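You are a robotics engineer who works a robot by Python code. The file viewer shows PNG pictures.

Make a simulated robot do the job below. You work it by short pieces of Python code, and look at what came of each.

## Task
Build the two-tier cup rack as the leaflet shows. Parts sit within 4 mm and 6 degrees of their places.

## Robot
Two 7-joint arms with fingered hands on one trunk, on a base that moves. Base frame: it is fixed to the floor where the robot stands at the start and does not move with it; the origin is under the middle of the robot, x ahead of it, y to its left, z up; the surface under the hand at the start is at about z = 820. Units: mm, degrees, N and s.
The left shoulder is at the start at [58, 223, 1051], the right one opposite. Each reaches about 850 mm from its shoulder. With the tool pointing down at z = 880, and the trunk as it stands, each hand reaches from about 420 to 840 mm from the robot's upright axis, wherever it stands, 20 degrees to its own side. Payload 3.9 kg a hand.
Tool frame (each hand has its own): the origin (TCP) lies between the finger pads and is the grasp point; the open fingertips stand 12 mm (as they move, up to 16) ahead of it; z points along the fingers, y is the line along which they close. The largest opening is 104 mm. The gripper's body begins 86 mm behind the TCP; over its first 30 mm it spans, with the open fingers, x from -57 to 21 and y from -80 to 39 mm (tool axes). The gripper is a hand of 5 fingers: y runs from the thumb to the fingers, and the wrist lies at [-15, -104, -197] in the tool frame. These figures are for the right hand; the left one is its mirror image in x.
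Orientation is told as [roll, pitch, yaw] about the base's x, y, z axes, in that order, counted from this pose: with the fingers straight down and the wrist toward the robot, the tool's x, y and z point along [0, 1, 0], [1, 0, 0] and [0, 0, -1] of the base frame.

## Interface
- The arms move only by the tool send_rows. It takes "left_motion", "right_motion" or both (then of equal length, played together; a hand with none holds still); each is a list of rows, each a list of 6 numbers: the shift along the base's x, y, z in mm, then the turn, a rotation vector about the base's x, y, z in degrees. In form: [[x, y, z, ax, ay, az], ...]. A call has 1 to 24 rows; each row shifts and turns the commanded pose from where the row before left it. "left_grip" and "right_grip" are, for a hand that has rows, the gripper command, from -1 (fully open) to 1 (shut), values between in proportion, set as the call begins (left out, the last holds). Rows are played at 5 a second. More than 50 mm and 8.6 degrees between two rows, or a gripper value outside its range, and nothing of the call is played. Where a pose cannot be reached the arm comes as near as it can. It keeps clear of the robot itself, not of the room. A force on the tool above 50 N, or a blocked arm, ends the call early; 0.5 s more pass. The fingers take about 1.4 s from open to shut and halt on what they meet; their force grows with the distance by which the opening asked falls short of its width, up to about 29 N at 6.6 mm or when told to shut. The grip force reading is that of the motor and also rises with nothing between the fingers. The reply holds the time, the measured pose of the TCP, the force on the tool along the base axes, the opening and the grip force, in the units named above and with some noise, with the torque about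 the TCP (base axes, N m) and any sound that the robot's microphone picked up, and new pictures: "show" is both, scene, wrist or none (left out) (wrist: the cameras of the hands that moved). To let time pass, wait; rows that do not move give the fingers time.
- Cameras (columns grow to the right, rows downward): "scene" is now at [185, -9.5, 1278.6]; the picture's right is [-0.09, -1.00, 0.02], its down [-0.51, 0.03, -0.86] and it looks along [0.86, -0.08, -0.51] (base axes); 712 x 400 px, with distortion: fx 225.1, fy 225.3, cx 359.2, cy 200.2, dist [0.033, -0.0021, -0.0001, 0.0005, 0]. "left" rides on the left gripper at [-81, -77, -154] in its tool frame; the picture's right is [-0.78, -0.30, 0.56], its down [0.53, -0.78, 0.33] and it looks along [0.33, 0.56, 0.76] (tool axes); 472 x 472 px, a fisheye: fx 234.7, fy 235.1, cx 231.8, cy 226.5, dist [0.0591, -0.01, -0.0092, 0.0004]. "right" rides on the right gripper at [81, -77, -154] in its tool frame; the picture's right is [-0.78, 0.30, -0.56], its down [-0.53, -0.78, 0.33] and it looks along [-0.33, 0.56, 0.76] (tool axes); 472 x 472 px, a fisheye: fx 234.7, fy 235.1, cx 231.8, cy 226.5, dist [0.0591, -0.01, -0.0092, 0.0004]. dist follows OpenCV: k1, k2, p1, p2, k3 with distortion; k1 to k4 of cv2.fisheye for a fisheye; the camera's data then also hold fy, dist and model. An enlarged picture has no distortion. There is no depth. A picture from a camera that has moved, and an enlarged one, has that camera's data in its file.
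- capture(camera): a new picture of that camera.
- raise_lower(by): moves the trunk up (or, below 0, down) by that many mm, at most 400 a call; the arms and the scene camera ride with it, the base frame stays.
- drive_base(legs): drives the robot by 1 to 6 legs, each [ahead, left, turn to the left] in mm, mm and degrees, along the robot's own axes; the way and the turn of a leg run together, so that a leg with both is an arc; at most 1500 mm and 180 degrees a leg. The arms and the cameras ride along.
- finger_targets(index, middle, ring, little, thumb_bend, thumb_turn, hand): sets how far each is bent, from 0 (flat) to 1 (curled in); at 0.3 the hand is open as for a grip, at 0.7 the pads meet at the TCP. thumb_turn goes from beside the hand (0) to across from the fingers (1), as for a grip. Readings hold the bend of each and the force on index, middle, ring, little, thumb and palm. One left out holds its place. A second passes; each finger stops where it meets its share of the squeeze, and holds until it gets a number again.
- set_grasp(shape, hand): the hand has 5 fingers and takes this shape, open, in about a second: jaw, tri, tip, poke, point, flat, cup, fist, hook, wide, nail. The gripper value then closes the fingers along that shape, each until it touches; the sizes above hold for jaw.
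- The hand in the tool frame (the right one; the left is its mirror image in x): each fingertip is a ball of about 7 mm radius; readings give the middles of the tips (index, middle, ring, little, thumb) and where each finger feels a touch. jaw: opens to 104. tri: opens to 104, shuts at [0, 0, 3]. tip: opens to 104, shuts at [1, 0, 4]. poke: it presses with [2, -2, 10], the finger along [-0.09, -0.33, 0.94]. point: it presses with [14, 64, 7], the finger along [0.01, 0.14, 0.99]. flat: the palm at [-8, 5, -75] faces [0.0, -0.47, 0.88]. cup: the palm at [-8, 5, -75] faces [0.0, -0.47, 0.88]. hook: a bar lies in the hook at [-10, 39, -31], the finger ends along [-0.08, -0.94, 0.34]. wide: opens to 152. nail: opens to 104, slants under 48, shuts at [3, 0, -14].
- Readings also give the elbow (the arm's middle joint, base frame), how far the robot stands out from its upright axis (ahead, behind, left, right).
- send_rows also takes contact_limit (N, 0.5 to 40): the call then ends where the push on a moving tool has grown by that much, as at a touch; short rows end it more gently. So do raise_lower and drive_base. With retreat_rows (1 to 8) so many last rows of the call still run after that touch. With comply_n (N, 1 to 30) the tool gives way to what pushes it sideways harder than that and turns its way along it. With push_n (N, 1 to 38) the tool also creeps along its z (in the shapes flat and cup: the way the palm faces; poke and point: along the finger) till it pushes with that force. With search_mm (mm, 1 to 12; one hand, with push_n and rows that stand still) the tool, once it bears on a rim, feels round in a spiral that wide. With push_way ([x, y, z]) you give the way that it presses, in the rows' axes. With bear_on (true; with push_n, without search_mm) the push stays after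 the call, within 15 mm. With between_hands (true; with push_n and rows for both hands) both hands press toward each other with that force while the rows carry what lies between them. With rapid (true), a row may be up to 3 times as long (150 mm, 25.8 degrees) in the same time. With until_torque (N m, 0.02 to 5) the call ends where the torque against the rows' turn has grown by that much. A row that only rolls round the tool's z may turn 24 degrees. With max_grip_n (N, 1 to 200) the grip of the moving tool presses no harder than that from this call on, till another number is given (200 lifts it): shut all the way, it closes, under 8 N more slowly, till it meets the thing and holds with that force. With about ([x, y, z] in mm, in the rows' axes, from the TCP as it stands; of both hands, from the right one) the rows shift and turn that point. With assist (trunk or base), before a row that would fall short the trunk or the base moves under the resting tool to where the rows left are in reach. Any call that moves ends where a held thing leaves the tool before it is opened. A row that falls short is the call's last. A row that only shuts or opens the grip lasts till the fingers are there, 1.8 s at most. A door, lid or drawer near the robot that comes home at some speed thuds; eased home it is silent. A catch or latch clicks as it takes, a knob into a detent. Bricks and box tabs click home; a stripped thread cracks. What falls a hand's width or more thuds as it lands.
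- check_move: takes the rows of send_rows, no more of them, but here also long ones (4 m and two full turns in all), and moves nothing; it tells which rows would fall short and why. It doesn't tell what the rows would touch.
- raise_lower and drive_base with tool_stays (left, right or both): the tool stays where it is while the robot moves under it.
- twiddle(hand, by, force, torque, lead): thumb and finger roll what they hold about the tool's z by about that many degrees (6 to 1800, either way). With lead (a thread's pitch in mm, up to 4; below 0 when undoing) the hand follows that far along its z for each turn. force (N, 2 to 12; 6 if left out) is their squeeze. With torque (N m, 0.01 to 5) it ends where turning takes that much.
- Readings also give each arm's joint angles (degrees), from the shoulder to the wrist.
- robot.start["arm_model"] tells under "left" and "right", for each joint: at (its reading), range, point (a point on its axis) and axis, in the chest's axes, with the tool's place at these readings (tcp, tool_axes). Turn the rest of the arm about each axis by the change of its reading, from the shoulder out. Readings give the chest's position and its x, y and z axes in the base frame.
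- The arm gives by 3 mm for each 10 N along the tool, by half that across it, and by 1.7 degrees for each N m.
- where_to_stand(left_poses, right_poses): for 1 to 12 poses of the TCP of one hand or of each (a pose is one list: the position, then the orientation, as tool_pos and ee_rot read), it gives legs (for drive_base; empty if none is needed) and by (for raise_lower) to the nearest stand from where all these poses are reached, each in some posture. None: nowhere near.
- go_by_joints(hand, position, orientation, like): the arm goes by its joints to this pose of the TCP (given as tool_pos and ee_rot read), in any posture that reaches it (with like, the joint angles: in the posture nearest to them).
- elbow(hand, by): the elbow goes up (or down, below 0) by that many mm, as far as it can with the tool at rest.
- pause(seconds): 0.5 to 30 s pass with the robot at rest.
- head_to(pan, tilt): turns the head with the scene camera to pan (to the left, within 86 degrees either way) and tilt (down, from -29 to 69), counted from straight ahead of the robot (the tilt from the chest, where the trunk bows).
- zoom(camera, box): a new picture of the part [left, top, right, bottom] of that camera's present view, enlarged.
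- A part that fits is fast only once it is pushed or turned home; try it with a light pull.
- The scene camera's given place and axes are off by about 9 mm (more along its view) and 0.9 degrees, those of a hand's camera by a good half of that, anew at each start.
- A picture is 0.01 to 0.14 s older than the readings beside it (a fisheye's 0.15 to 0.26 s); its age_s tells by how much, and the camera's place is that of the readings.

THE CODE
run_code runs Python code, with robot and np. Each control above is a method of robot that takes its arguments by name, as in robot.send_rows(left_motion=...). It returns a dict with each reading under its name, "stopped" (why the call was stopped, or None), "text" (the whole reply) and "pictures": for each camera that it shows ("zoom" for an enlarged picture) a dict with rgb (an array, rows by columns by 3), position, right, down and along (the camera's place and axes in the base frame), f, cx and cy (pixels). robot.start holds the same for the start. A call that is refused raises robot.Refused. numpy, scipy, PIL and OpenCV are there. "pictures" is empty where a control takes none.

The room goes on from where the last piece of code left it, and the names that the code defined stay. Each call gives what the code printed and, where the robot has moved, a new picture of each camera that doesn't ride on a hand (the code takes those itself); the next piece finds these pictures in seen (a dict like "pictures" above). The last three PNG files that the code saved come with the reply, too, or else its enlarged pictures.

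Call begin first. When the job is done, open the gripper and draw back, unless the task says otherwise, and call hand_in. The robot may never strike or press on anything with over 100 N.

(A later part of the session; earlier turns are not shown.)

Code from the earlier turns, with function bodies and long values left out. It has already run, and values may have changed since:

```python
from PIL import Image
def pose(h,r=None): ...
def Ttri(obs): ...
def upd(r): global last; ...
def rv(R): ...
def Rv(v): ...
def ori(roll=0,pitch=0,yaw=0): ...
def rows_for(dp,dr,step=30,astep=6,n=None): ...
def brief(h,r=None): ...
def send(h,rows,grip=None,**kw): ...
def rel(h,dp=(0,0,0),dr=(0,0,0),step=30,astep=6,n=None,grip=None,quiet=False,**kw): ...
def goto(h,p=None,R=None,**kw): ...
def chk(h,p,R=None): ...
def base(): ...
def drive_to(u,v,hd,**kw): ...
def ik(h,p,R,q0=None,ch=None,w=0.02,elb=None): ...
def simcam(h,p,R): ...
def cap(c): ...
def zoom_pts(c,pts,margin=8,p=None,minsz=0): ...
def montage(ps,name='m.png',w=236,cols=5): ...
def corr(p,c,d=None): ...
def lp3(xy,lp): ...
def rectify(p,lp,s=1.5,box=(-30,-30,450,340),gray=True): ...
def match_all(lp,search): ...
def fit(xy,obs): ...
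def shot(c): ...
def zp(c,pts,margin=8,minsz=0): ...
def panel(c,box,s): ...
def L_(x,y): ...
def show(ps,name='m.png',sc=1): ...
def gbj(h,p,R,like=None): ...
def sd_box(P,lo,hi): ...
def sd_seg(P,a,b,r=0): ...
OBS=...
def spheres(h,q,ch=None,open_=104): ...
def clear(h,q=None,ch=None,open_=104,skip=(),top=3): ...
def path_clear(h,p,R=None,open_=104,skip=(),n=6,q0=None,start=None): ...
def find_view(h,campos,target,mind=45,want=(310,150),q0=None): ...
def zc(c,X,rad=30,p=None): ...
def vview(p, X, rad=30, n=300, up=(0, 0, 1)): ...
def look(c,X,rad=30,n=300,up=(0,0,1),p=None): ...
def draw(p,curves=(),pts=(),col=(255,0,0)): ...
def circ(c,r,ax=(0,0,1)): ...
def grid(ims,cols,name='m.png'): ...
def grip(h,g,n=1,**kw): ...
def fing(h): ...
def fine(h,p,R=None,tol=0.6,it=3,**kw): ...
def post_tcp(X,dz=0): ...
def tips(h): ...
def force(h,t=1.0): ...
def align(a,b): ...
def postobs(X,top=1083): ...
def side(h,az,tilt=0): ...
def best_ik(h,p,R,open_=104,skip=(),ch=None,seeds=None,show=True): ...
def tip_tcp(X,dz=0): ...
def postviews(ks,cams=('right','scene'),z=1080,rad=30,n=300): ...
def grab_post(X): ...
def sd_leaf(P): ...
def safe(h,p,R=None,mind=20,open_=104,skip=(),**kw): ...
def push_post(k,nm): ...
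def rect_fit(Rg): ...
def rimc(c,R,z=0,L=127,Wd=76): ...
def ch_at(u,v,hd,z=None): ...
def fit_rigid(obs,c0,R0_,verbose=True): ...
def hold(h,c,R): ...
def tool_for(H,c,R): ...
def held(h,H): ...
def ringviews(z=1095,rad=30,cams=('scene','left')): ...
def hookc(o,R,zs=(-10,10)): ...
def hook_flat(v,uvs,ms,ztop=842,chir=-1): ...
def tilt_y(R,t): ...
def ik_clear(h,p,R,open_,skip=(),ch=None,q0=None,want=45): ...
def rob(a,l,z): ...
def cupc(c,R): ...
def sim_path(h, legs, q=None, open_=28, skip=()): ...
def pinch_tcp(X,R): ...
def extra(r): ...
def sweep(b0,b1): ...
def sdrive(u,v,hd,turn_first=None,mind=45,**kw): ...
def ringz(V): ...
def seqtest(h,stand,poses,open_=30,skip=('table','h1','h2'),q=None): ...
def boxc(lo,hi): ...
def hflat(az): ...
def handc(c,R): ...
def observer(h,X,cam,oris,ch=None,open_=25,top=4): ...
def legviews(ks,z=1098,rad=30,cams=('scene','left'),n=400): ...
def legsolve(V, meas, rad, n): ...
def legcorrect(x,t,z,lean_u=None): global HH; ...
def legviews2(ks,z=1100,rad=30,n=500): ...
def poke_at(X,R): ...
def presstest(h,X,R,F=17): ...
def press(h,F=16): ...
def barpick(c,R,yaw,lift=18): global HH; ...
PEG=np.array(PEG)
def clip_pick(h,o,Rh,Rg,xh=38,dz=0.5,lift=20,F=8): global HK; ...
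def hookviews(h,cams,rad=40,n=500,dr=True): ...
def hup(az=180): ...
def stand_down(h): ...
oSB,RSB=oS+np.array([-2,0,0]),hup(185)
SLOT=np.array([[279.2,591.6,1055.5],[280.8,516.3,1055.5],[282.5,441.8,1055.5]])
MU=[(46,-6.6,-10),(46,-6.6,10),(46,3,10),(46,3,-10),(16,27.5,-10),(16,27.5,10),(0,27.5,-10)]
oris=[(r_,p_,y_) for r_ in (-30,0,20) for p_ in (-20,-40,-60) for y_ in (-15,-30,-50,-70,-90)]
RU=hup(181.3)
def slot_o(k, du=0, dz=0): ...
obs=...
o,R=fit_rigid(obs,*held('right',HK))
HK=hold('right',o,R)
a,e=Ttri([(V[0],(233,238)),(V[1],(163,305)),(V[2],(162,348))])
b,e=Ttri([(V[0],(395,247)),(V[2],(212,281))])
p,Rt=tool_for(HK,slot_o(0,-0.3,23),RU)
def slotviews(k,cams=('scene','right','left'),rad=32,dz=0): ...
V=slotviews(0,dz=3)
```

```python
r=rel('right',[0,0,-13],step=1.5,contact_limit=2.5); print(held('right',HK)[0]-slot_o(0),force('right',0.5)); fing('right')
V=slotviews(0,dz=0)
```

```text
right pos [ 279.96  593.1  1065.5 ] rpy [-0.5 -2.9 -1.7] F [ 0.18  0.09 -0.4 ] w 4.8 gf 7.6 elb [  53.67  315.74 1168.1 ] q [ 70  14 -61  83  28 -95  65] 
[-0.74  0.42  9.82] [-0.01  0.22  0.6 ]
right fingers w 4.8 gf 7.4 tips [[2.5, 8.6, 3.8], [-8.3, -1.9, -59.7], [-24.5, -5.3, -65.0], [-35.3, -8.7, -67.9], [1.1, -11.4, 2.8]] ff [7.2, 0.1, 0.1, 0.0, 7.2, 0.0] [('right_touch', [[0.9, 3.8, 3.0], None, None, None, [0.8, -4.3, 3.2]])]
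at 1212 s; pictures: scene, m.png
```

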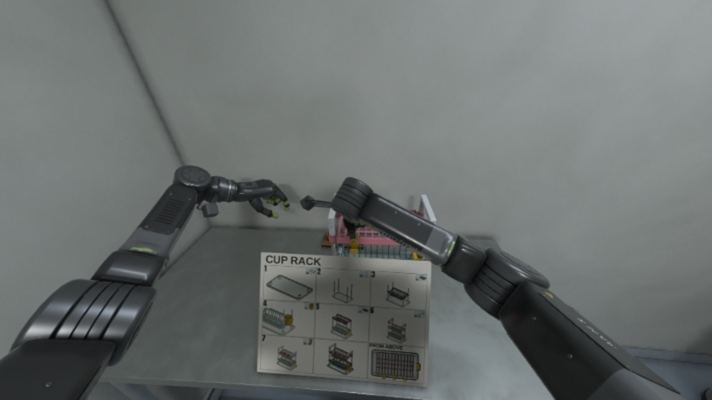

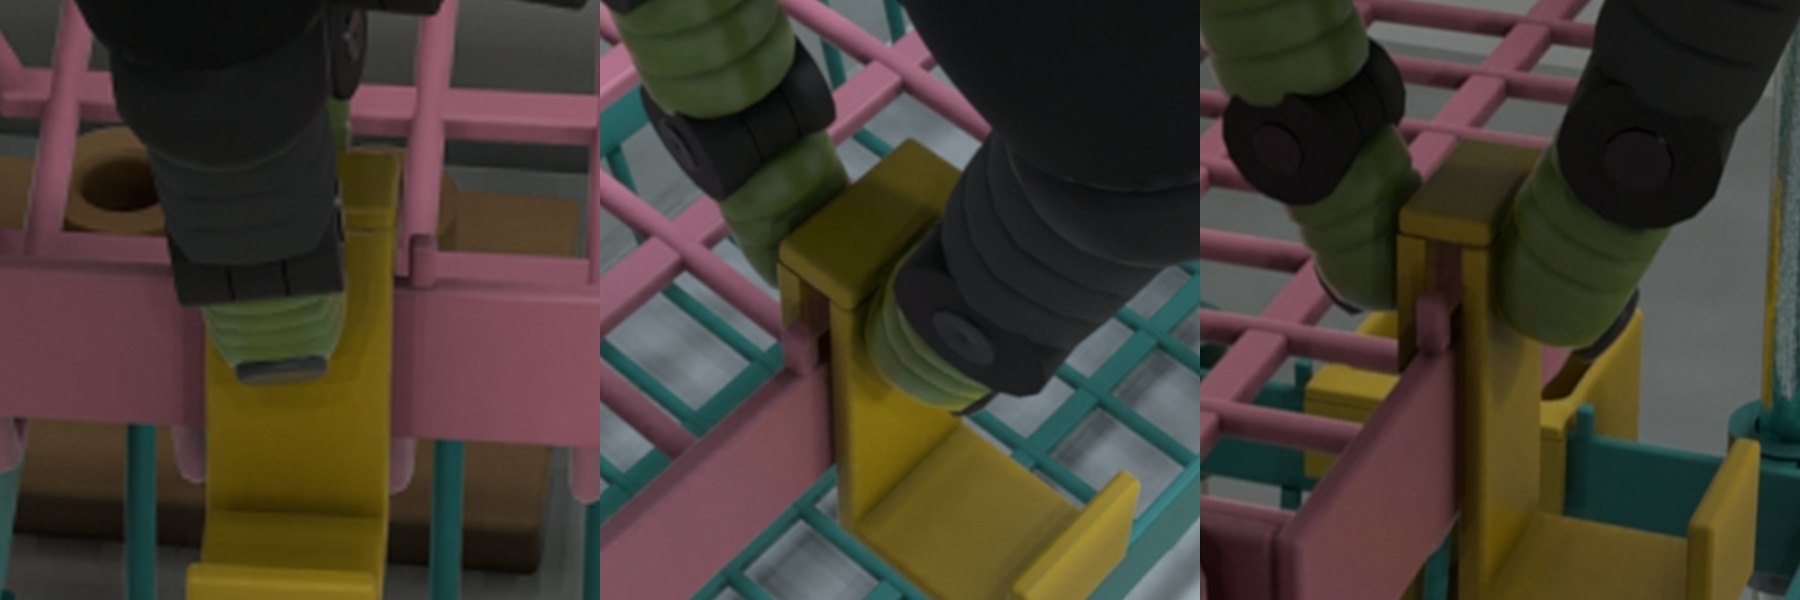

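```python
def seat(h,k):
    r=rel(h,[0,-0.3,-8],step=1,contact_limit=2.5,quiet=True); extra(r)
    for i in range(7):
        f=force(h,0.5); print('  ',held(h,HK)[0]-slot_o(k),f)
        if f[2]>1.8: break
        r=rel(h,[0,0,-1],step=1,quiet=True); extra(r)
seat('right',0)
V=slotviews(0,dz=-5)
```

```text
[-1.55  0.44  2.12] [ 0.4  0.1 -0.3]
   [0.63 1.04 0.32] [-0.04 -0.14  0.5 ]
   [-0.57  2.21  0.12] [-0.71 -0.15  0.3 ]
   [-0.52  2.13 -0.08] [0.13 0.18 0.5 ]
   [ 0.98  1.01 -1.58] [-0.43  1.02  0.8 ]
   [ 0.9   0.96 -1.88] [ 0.32 -0.17  2.5 ]
at 1219 s; pictures: scene, m.png
```

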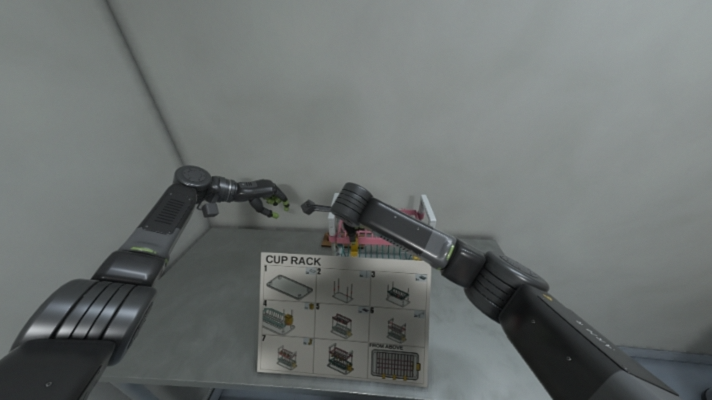

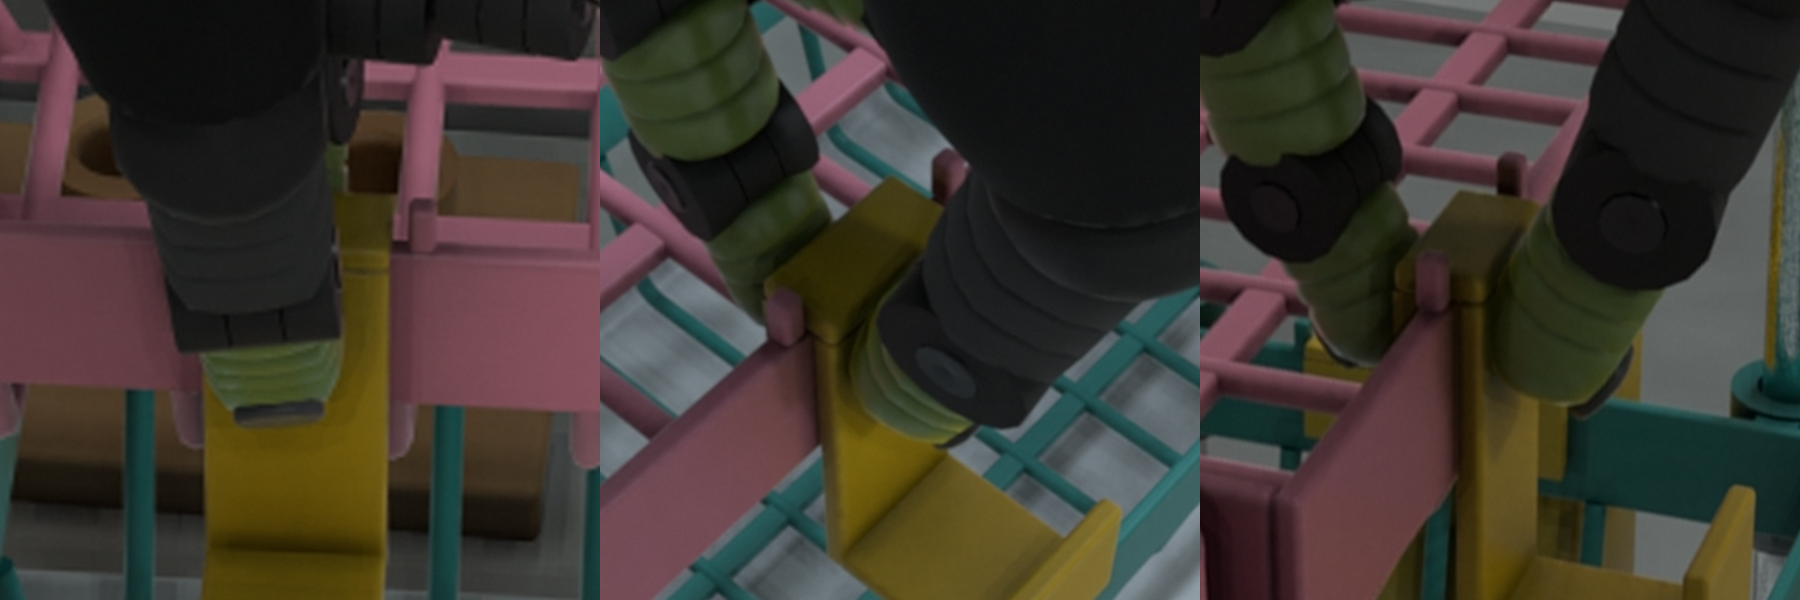

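```python
rel('right',[0,0,1],step=1,quiet=True)
grip('right',0.5); fing('right')
r=rel('right',[0,0,35],step=6,contact_limit=3); extra(r)
p,R=pose('right'); safe('right',[272,590,1130],R,mind=10,open_=28)
V=slotviews(0,dz=-18,rad=40)
```

```text
right tip w 24.7 gf 0.0 tips [[0.9, 20.1, 4.4], [-9.0, -3.9, -49.5], [-25.3, -7.1, -56.4], [-36.8, -9.1, -62.4], [0.4, -21.1, 3.5]] ff [0.0, 0.1, 0.0, 0.0, 0.0, 0.0] []
right pos [ 280.54  594.99 1087.7 ] rpy [-0.5 -2.9 -1.7] F [ 0.   0.  -0.4] w 24.8 gf 0.1 elb [  56.96  321.02 1178.6 ] q [ 72  14 -60  83  29 -97  64] 
  plan right err 0.0 [(23, 'pink', 'index'), (39, 'hL', 'index'), (46, 'sFL', 'index')] q [  75   14  -58   84   32 -101   62]
right pos [ 272.38  589.03 1130.5 ] rpy [-0.5 -2.9 -1.7] F [-0.32  0.17  0.3 ] w 24.8 gf 0.0 elb [  62.58  317.11 1200.3 ] q [  75   14  -58   85   32 -101   63]
at 1224 s; pictures: scene, m.png
```

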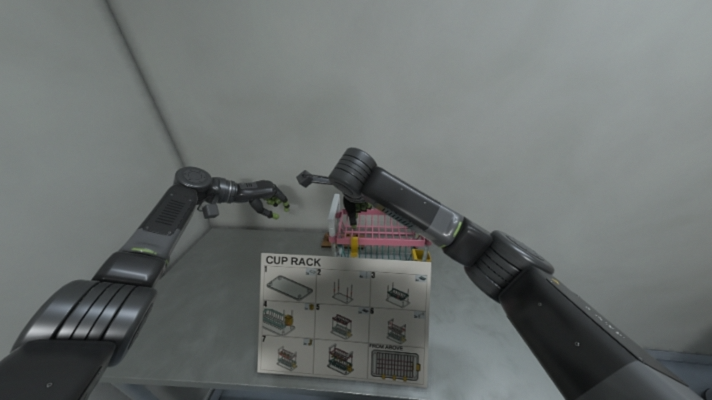

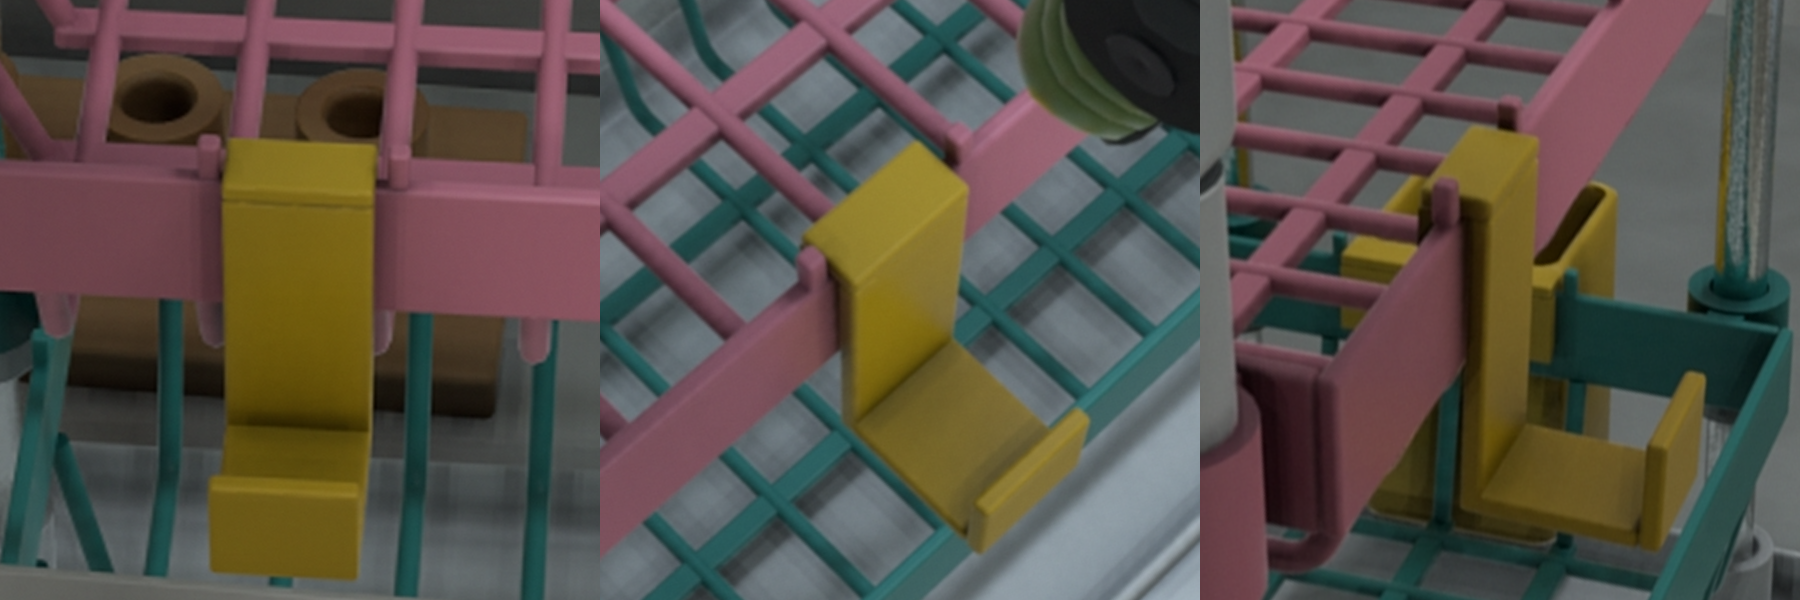

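```python
safe('right',[270,560,1205],ori(0,0,1.3),mind=20,open_=28)
safe('right',[270,170,1205],ori(0,0,3),mind=25,open_=28)
r=upd(robot.head_to(pan=-40,tilt=38))
safe('right',[308,105,910],ori(0,0,5),mind=20,open_=30)
V=[look(cm,oSB+[-8,0,23],40,500) for cm in ('scene','right')]
grid([draw(v,hookc(oSB,RSB)) for v in V],2)
```

```text
plan right err 0.0 [(53, 'hL', 'index'), (71, 'pink', 'index'), (77, 'leaf', 'thumb')] q [  82   17  -53   84   40 -106   55]
right pos [ 268.61  559.66 1208.1 ] rpy [-0.2  0.1  1. ] F [ 0.15 -0.71  0.1 ] w 24.8 gf 0.1 elb [  67.92  305.45 1243.2 ] q [  82   16  -52   84   40 -107   55] 
  plan right err 0.0 [(75, 'hR', 'index'), (107, 'sFR', 'index'), (126, 'leaf', 'thumb')] q [ 65  66 -30  91  64 -92  19]
right pos [ 271.79  167.75 1204.5 ] rpy [ 0.  -0.1  3. ] F [-0.51 -0.95  0.  ] w 24.8 gf 0.1 elb [ -63.58   53.62 1229.5 ] q [ 66  66 -30  90  64 -92  19] 
  plan right err 0.0 [(33, 'kB', 'thumb'), (79, 'table', 'ring'), (159, 'hR', 'cam')] q [ 34  62 -35  69  65 -47   4]
right pos [308.55 107.23 907.8 ] rpy [0.2 0.3 4.7] F [ 0.22  0.23 -0.5 ] w 24.8 gf 0.0 elb [ -97.03   59.28 1144.  ] q [ 34  62 -34  69  64 -48   5]
at 1234 s; pictures: scene, m.png
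```

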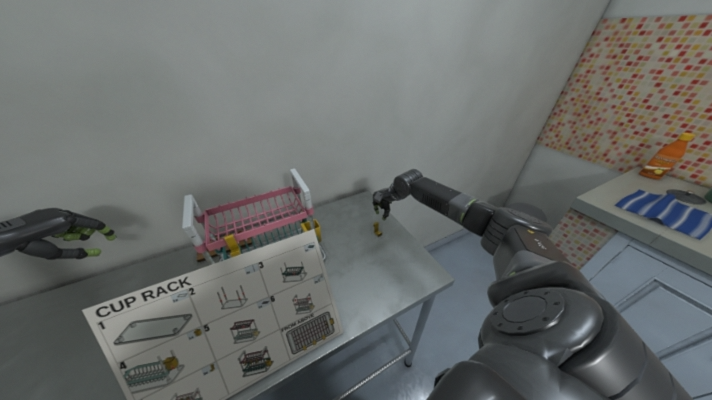

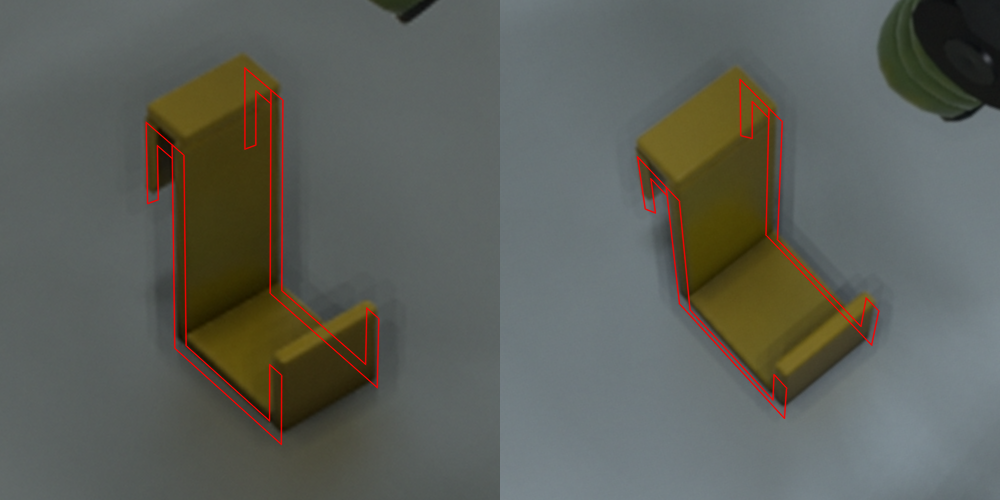

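```python
obs=[(V[0],m,uv) for m,uv in zip(MU,[(147,106),(244,53),(281,83),(185,139),(283,363),(378,306),(283,432)])]+[(V[1],m,uv) for m,uv in zip(MU,[(136,143),(238,66),(276,105),(177,184),(286,376),(372,297),(284,405)])]
o,R=fit_rigid(obs,oSB,RSB); az=np.degrees(np.arctan2(R[1,1],R[0,1])); print(az)
oSB=o+R@[38,0,0]-[0,0,38]; RSB=hup(az); print(oSB)
Rg=ori(0,0,az+180)
grip('right',0.45)
clip_pick('right',oSB,RSB,Rg,xh=38,dz=0,lift=30,F=8)
del OBS['kB']
safe('right',[280,170,1200],ori(0,0,3),mind=25,open_=10)
safe('right',[270,450,1210],ori(0,0,1.3),mind=25,open_=10)
r=upd(robot.head_to(pan=-12,tilt=32))
p,Rt=tool_for(HK,slot_o(1,-6,35),RU)
safe('right',[p[0],p[1],1170],Rt,mind=20,open_=10)
safe('right',p,Rt,mind=10,open_=10,step=15); fine('right',p,Rt,it=2); fing('right')
o,R=held('right',HK)
V=[look(cm,o+R@[18,8,0],45,600) for cm in ('scene','right','left')]
grid([draw(v,hookc(o,R),PEG[2:4]) for v in V],3)
```

```text
fit [309.04 125.52 823.23] rpy [168.41 -88.91 -72.29] res [-0.28  0.32 -0.26  0.19  0.04  0.42 -0.16  0.18 -0.19 -0.39 -0.12 -0.29 -0.45 -0.19 -0.02 -0.19 -0.15 -0.3   0.61  0.05  0.25  0.16  0.05 -0.26  0.81 -0.07
 -0.14  0.34]
-173.8836070859067
[309.26 124.83 823.23]
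right pos [311.53 125.17 889.1 ] rpy [-0.2 -0.2  5.9] F [0.66 0.47 0.3 ] w 26.5 gf 0.0 elb [ -90.58   65.24 1136.6 ] q [ 34  60 -37  69  63 -45   6] 
right pos [309.91 123.96 866.  ] rpy [-0.   0.1  6.1] F [ 0.03 -1.12  0.6 ] w 26.5 gf 0.1 elb [ -90.56   70.92 1127.  ] q [ 33  58 -37  66  63 -43   4] 
right pos [311.68 124.68 865.2 ] rpy [-0.1  0.1  6.1] F [ 0.07  0.72 -0.3 ] w 26.5 gf 0.1 elb [ -90.88   75.74 1123.9 ] q [ 33  58 -37  66  63 -43   4] 
right tip w 4.9 gf 8.0 tips [[1.9, 7.0, 4.3], [-8.3, -1.9, -58.2], [-25.1, -6.2, -64.3], [-36.8, -6.6, -70.2], [0.1, -12.7, 3.0]] ff [7.7, 0.0, 0.0, 0.1, 7.7, 0.0] [('right_touch', [[1.5, 1.6, 4.8], None, None, None, [-0.3, -6.5, 3.6]])]
right fingers w 4.8 gf 8.3 tips [[1.1, 6.6, 3.6], [-8.9, -2.0, -59.5], [-25.0, -5.4, -65.0], [-35.4, -7.5, -69.0], [0.1, -12.7, 3.0]] ff [7.9, 0.0, 0.0, 0.0, 7.9, 0.0] [('right_touch', [[0.9, 3.3, 4.0], None, None, None, [-0.3, -7.4, 2.7]])]
right pos [310.6  124.79 894.7 ] rpy [-0.1  0.   6.1] F [0.14 1.21 0.1 ] w 4.8 gf 7.4 elb [ -91.12   63.7  1137.2 ] q [ 34  61 -36  70  63 -46   6] 
right fingers w 4.8 gf 7.4 tips [[1.1, 6.6, 3.6], [-8.9, -2.0, -59.5], [-25.0, -5.4, -65.0], [-35.4, -7.5, -69.0], [0.1, -12.7, 3.0]] ff [7.9, 0.0, 0.0, 0.0, 8.0, 0.0] [('right_touch', [[1.2, 3.1, 4.0], None, None, None, [0.2, -6.7, 2.6]])]
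  plan right err 0.0 [(115, 'table', 'index'), (144, 'hR', 'cam'), (155, 'sFR', 'cam')] q [ 66  65 -32  89  63 -91  19]
right pos [ 280.22  170.22 1202.2 ] rpy [ 0.  -0.2  3.3] F [-0.21  1.25  0.3 ] w 4.5 gf 7.3 elb [ -57.03   57.7  1223.6 ] q [ 66  65 -32  89  63 -91  18] 
  plan right err 0.0 [(76, 'hR', 'index'), (109, 'sFR', 'index'), (133, 'leaf', 'thumb')] q [  79   32  -47   94   46 -107   49]
right pos [ 269.68  448.7  1208.  ] rpy [0.  0.  1.3] F [-0.2 -0.9  0.5] w 4.5 gf 7.7 elb [  51.28  217.56 1224.1 ] q [  78   32  -46   95   46 -107   49] 
  plan right err 0.0 [(82, 'hR', 'ring'), (97, 'pink', 'index'), (105, 'leaf', 'thumb')] q [  77   23  -51   89   40 -104   54]
right pos [ 274.26  516.96 1170.9 ] rpy [-0.2  0.   1.2] F [ 0.11 -0.85  0.1 ] w 4.5 gf 7.8 elb [  63.43  263.67 1214.6 ] q [  76   24  -52   90   40 -104   54] 
  plan right err 0.0 [(17, 'pink', 'index'), (69, 'leaf', 'thumb2'), (76, 'hR', 'little')] q [ 68  26 -55  92  35 -96  57]
right pos [ 275.86  515.89 1088.8 ] rpy [0.3 0.  1.2] F [ 0.18 -0.13  0.  ] w 4.5 gf 8.0 elb [  46.85  247.4  1165.5 ] q [ 67  26 -54  93  35 -97  57] 
right pos [ 275.22  516.23 1089.8 ] rpy [-0.2  0.2  1.2] F [0.4 0.1 0.4] w 4.5 gf 8.0 elb [  44.25  250.55 1162.9 ] q [ 68  25 -54  92  35 -97  57] 
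right fingers w 4.5 gf 8.0 tips [[1.8, 7.6, 3.8], [-8.9, -2.0, -59.5], [-25.0, -5.4, -65.0], [-35.4, -7.5, -69.0], [-0.5, -12.0, 3.3]] ff [7.7, 0.1, 0.0, 0.0, 7.6, 0.0] [('right_touch', [[1.3, 3.8, 4.2], None, None, None, [1.0, -6.8, 2.9]])]
at 1255 s; pictures: scene, m.png
```

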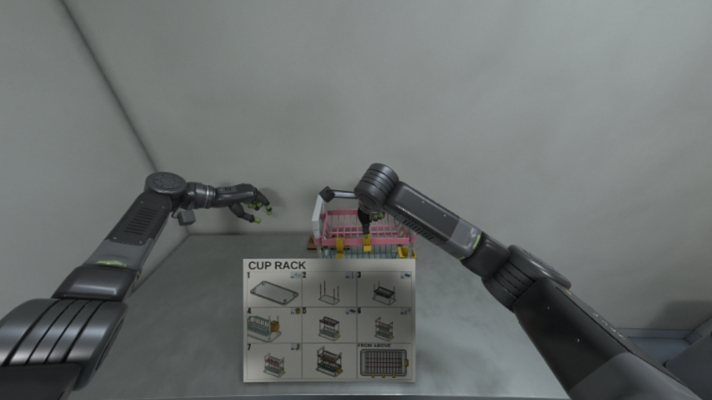

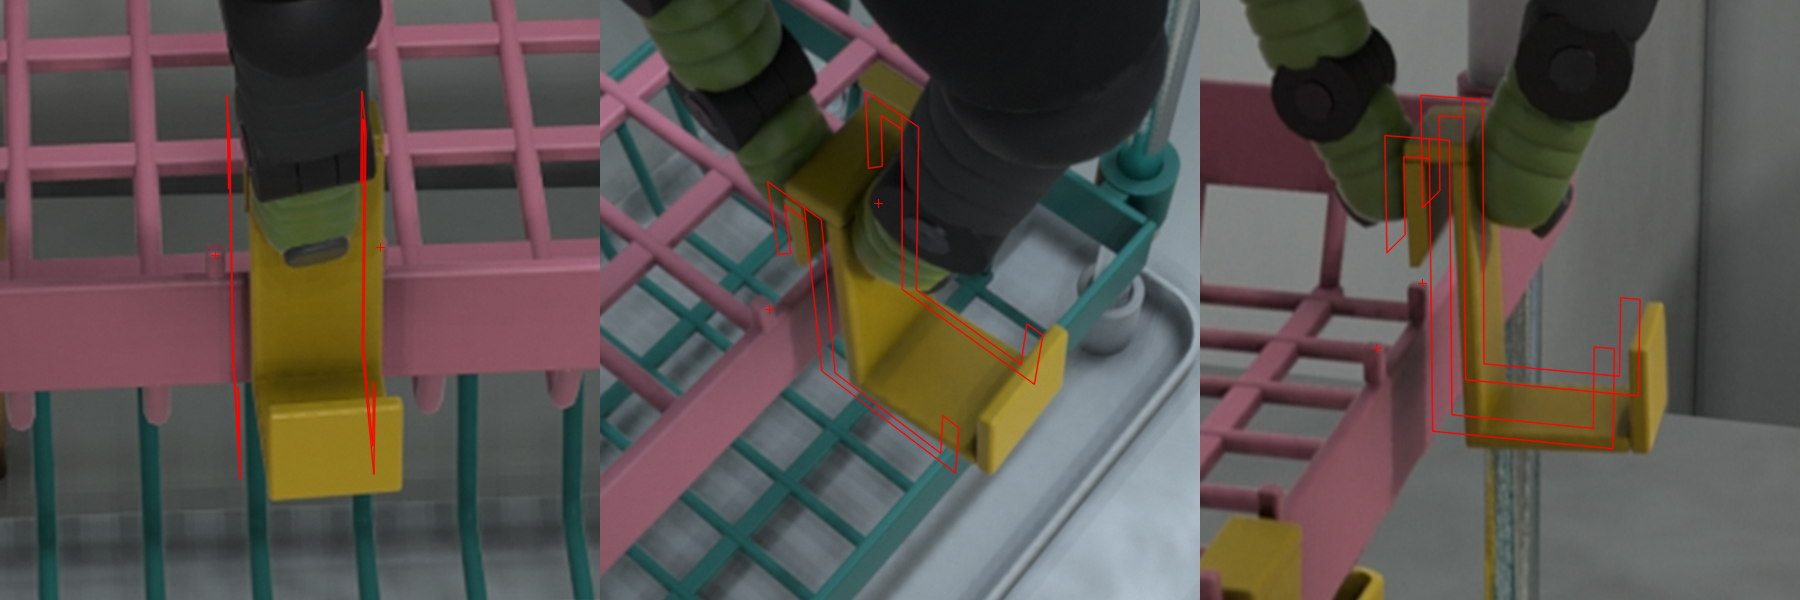

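```python
obs=[(V[0],m,uv) for m,uv in [((16,27.5,-10),(269,411)),((16,27.5,10),(403,404)),((0,27.5,-10),(270,500)),((0,27.5,10),(402,490)),((46,3,10),(384,139))]]
obs+=[(V[1],m,uv) for m,uv in [((46,-6.6,-10),(186,185)),((46,3,-10),(238,218)),((46,-6.6,10),(274,97)),((16,27.5,-10),(391,420)),((16,27.5,10),(469,333)),((0,27.5,-10),(390,478))]]
obs+=[(V[2],m,uv) for m,uv in [((46,-6.6,-10),(204,142)),((46,3,-10),(272,145)),((16,27.5,-10),(447,347)),((16,27.5,10),(466,303)),((0,27.5,-10),(448,454)),((28,-6.6,-10),(210,266)),((0,0,-10),(266,447))]]
o,R=fit_rigid(obs,*held('right',HK)); print('err',rv(R@RU.T)); HK=hold('right',o,R)
a,e=Ttri([(V[0],(215,247)),(V[1],(160,303)),(V[2],(175,346))]); print(a,e)
SLOT[1]=a+np.array([0.3,-12.55,-5.8]); print(SLOT[1])
p,Rt=tool_for(HK,slot_o(1,-0.3,23),RU); print(p-pose('right')[0])
goto('right',p+[-3,0,0],Rt,step=3,astep=1,quiet=True); fine('right',p,Rt,tol=0.5,it=3); print(held('right',HK)[0]-slot_o(1))
V=slotviews(1,dz=3)
```

```text
fit [ 269.04  514.89 1045.6 ] rpy [112.01 -86.37 -16.69] res [-0.39  1.   -0.21  0.68 -0.73  0.08 -0.56  0.18  0.02  0.97  0.48  0.57  1.05  0.46  0.51  0.08  0.46  0.56 -0.08 -0.72  0.28 -0.59 -0.43  0.83 -0.84  0.35
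 -0.66 -0.57 -1.3  -0.94 -0.24 -1.5  -0.12 -0.14 -0.25 -0.85]
err [1.16 3.44 4.01]
[ 281.32  529.06 1062.02] [0.3, 0.7, 0.8]
[ 281.62  516.51 1056.22]
[ 7.84  2.17 -9.12]
right pos [ 282.31  518.67 1079.5 ] rpy [-1.5 -3.3 -2.8] F [ 0.49 -0.08  0.4 ] w 4.4 gf 7.7 elb [  49.12  257.36 1161.9 ] q [ 68  25 -57  92  30 -97  61] 
[-1.02  0.13 21.82]
at 1259 s; pictures: scene, m.png
```

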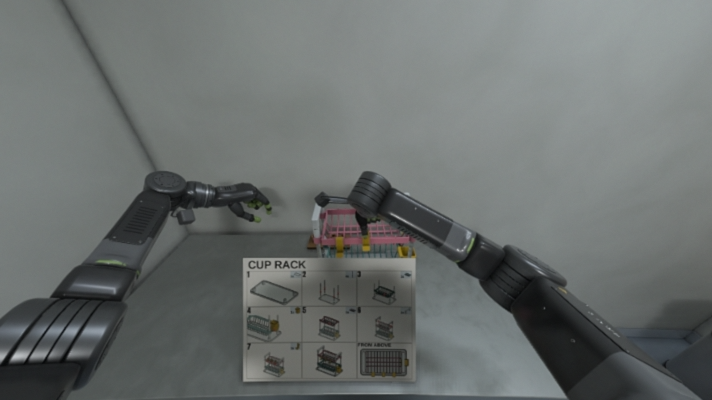

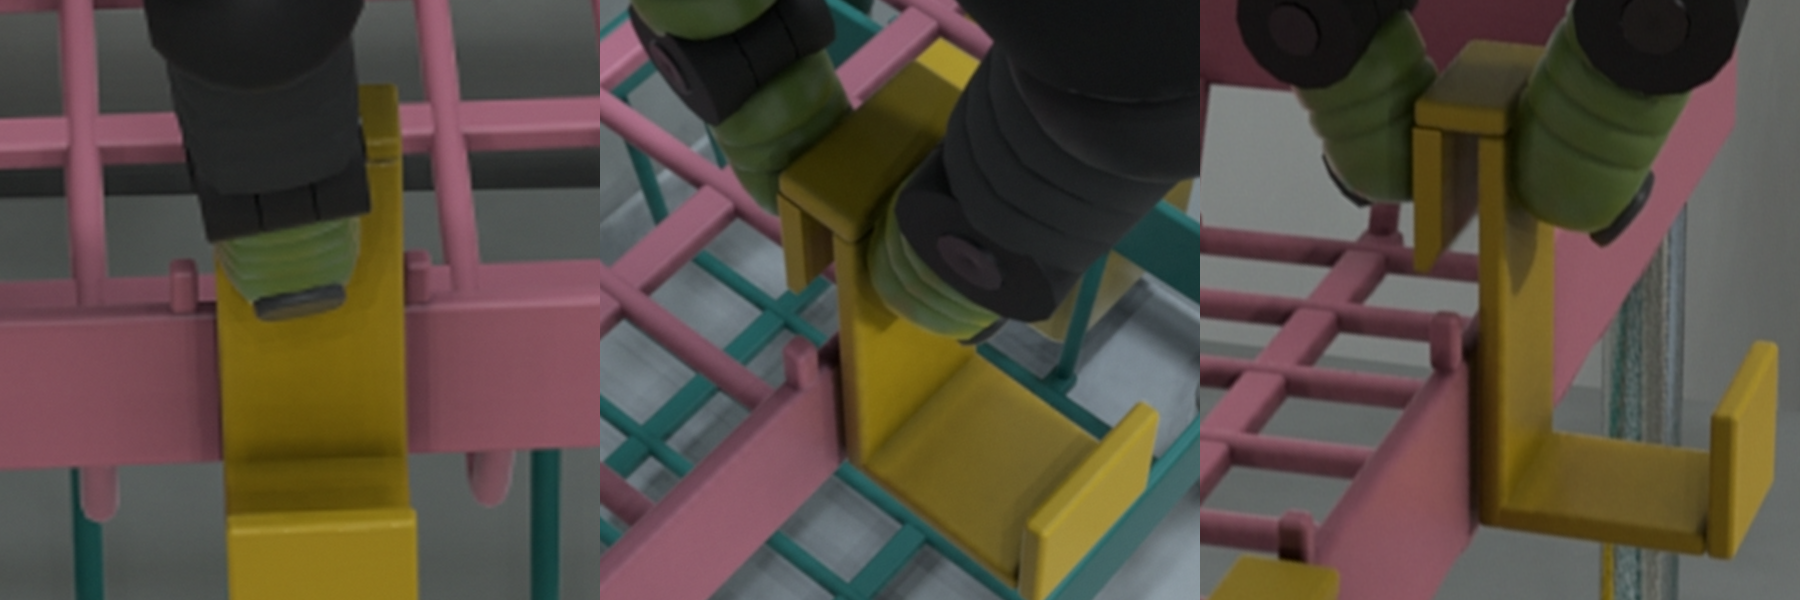

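```python
r=rel('right',[0.4,0.9,-12],step=1.5,contact_limit=2.5); print(held('right',HK)[0]-slot_o(1),force('right',0.5)); fing('right')
V=slotviews(1,dz=0)
```

```text
right pos [ 283.2   517.22 1067.8 ] rpy [-1.1 -3.5 -3. ] F [ 1.81 -0.62  0.5 ] w 4.4 gf 7.8 elb [  43.5   253.44 1154.8 ] q [ 66  25 -57  93  29 -96  62] 
[ 0.04 -1.01 10.1 ] [1.29 0.35 0.3 ]
right fingers w 4.4 gf 8.1 tips [[0.3, 6.6, 3.4], [-8.9, -2.0, -59.5], [-25.0, -5.4, -65.0], [-35.4, -7.5, -69.0], [-0.5, -12.0, 3.3]] ff [8.4, 0.1, 0.0, 0.0, 7.1, 0.0] [('right_touch', [[1.6, 3.4, 3.9], None, None, None, [0.6, -5.4, 3.1]])]
at 1262 s; pictures: scene, m.png
```

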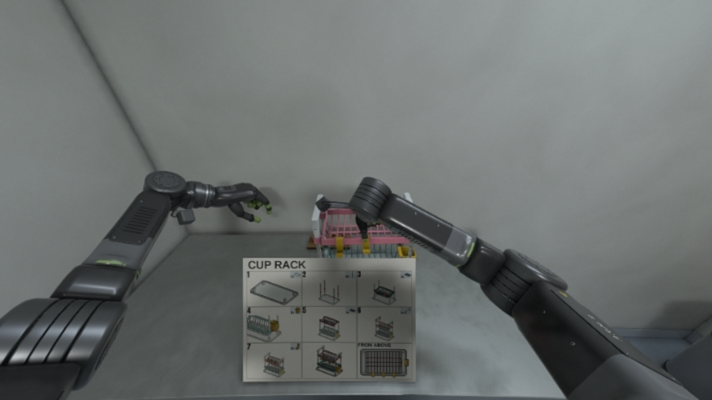

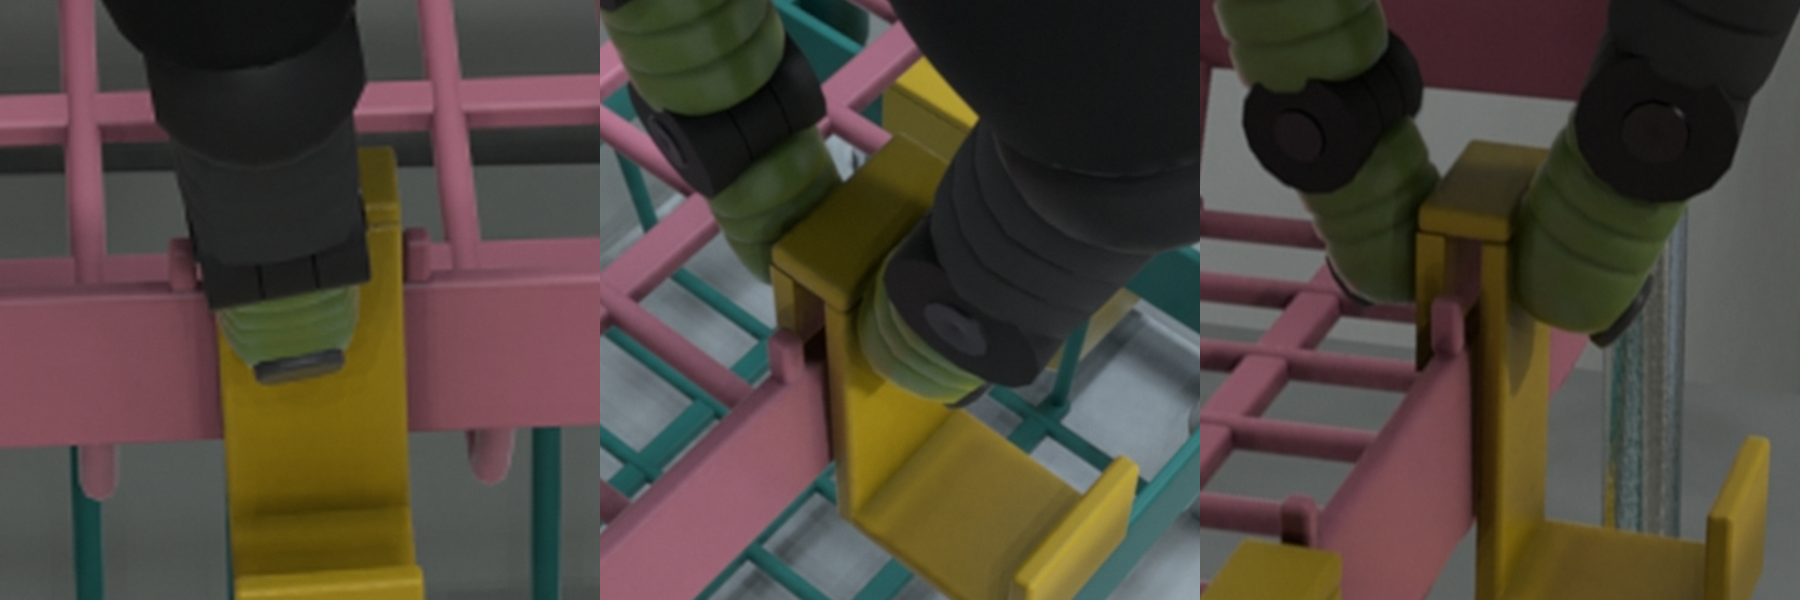

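```python
rel('right',[0.4,1.2,-1],step=1)
seat('right',1)
V=slotviews(1,dz=-5)
```

```text
right pos [ 284.02  519.93 1067.3 ] rpy [-1.1 -3.4 -2.8] F [ 0.14 -0.26 -0.5 ] w 4.4 gf 7.6 elb [  45.22  251.07 1156.5 ] q [ 66  25 -58  92  29 -96  62] 
   [0.51 0.52 0.6 ] [ 0.31 -1.42  1.  ]
   [0.63 0.7  0.3 ] [-0.03 -0.58 -0.3 ]
   [ 1.2   1.34 -0.5 ] [-0.77 -1.32  0.3 ]
   [ 1.29  1.16 -1.4 ] [-0.   -1.48  0.1 ]
   [ 1.26  1.38 -1.69] [-0.64 -1.14  2.7 ]
at 1269 s; pictures: scene, m.png
```

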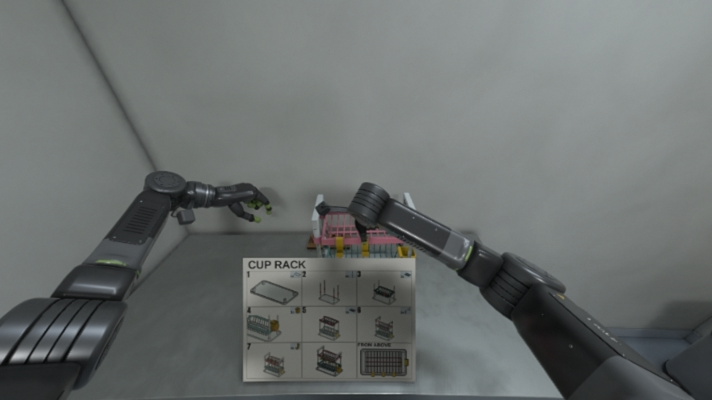

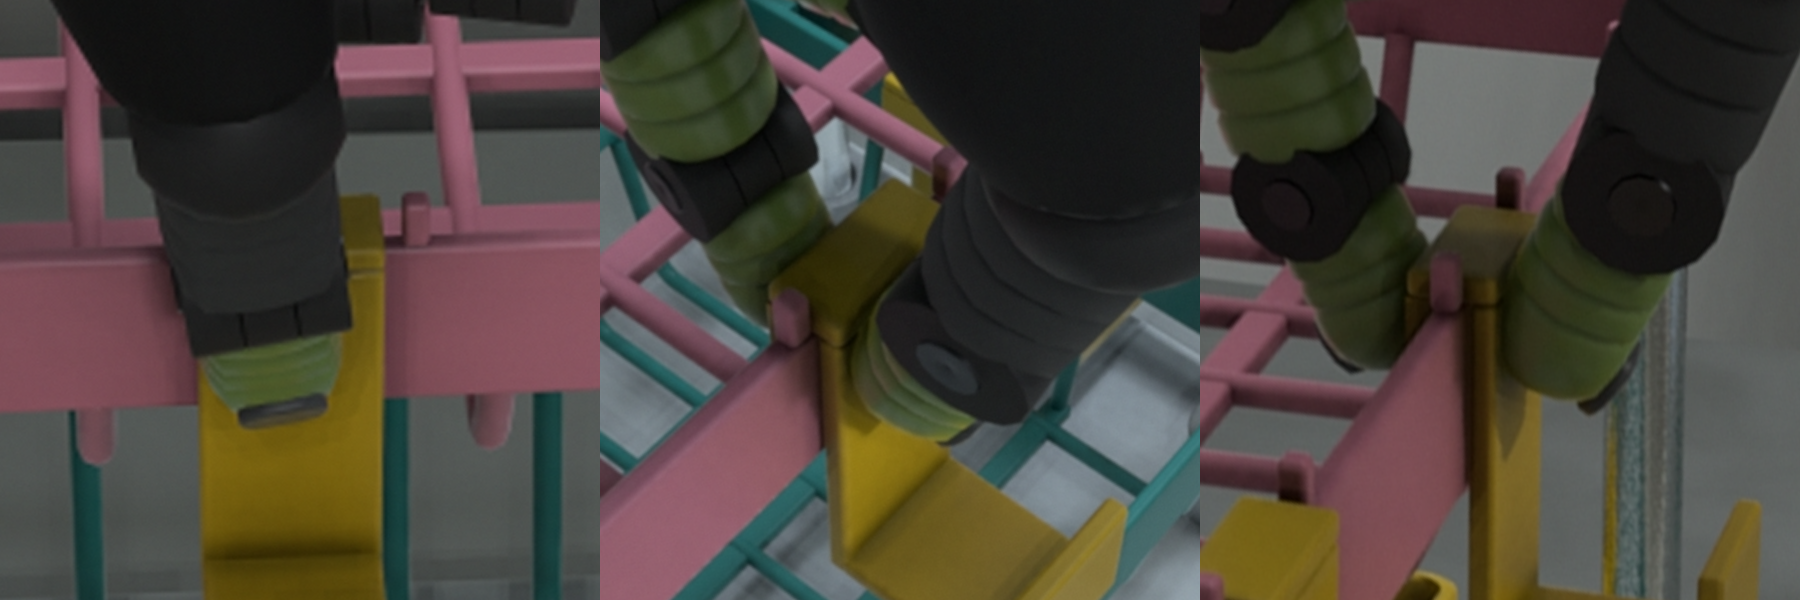

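```python
rel('right',[-0.5,-1.3,1],step=1,quiet=True)
grip('right',0.5); fing('right')
r=rel('right',[0,0,35],step=6,contact_limit=3); extra(r)
p,R=pose('right'); safe('right',[272,500,1140],R,mind=10,open_=28)
V=[look(cm,SLOT[1]+[-3,0,-18],40,600) for cm in ('scene','left')]
safe('right',[260,450,1210],ori(0,0,1.3),mind=20,open_=28)
try: V.append(look('left',[285,747,832],60,600))
except Exception as e: print(e); V.append(np.zeros((600,600,3),np.uint8))
grid(V,3)
Image.fromarray(cap('left')['rgb']).save('l.png')
```

```text
right tip w 24.2 gf 0.0 tips [[0.0, 21.4, 5.0], [-9.2, -4.4, -47.5], [-24.8, -6.4, -55.9], [-37.0, -7.3, -61.7], [-0.4, -21.2, 2.9]] ff [0.0, 0.1, 0.0, 0.0, 0.0, 0.0] []
right pos [ 284.66  519.36 1089.8 ] rpy [-1.1 -3.2 -2.9] F [-0.48 -0.37 -0.3 ] w 24.2 gf 0.1 elb [  49.32  259.51 1167.4 ] q [ 68  24 -56  92  30 -98  61] 
  plan right err 0.0 [(27, 'pink', 'index'), (68, 'hR', 'little'), (69, 'leaf', 'thumb')] q [  72   26  -53   95   34 -104   59]
right pos [ 270.04  498.81 1140.  ] rpy [-1.1 -3.4 -2.8] F [-0.29 -0.72 -0.9 ] w 24.2 gf 0.0 elb [  53.64  246.17 1190.4 ] q [  72   27  -54   97   35 -104   60] 
  plan right err 0.0 [(68, 'hR', 'little'), (80, 'leaf', 'thumb'), (80, 'pink', 'index')] q [  78   32  -46   96   46 -108   50]
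right pos [ 261.39  450.61 1211.  ] rpy [-0.2  0.   1.5] F [ 0.6   0.78 -0.1 ] w 24.2 gf 0.0 elb [  50.06  207.14 1236.2 ] q [  79   34  -49   97   48 -106   52]
at 1276 s; pictures: scene, m.png, l.png
```

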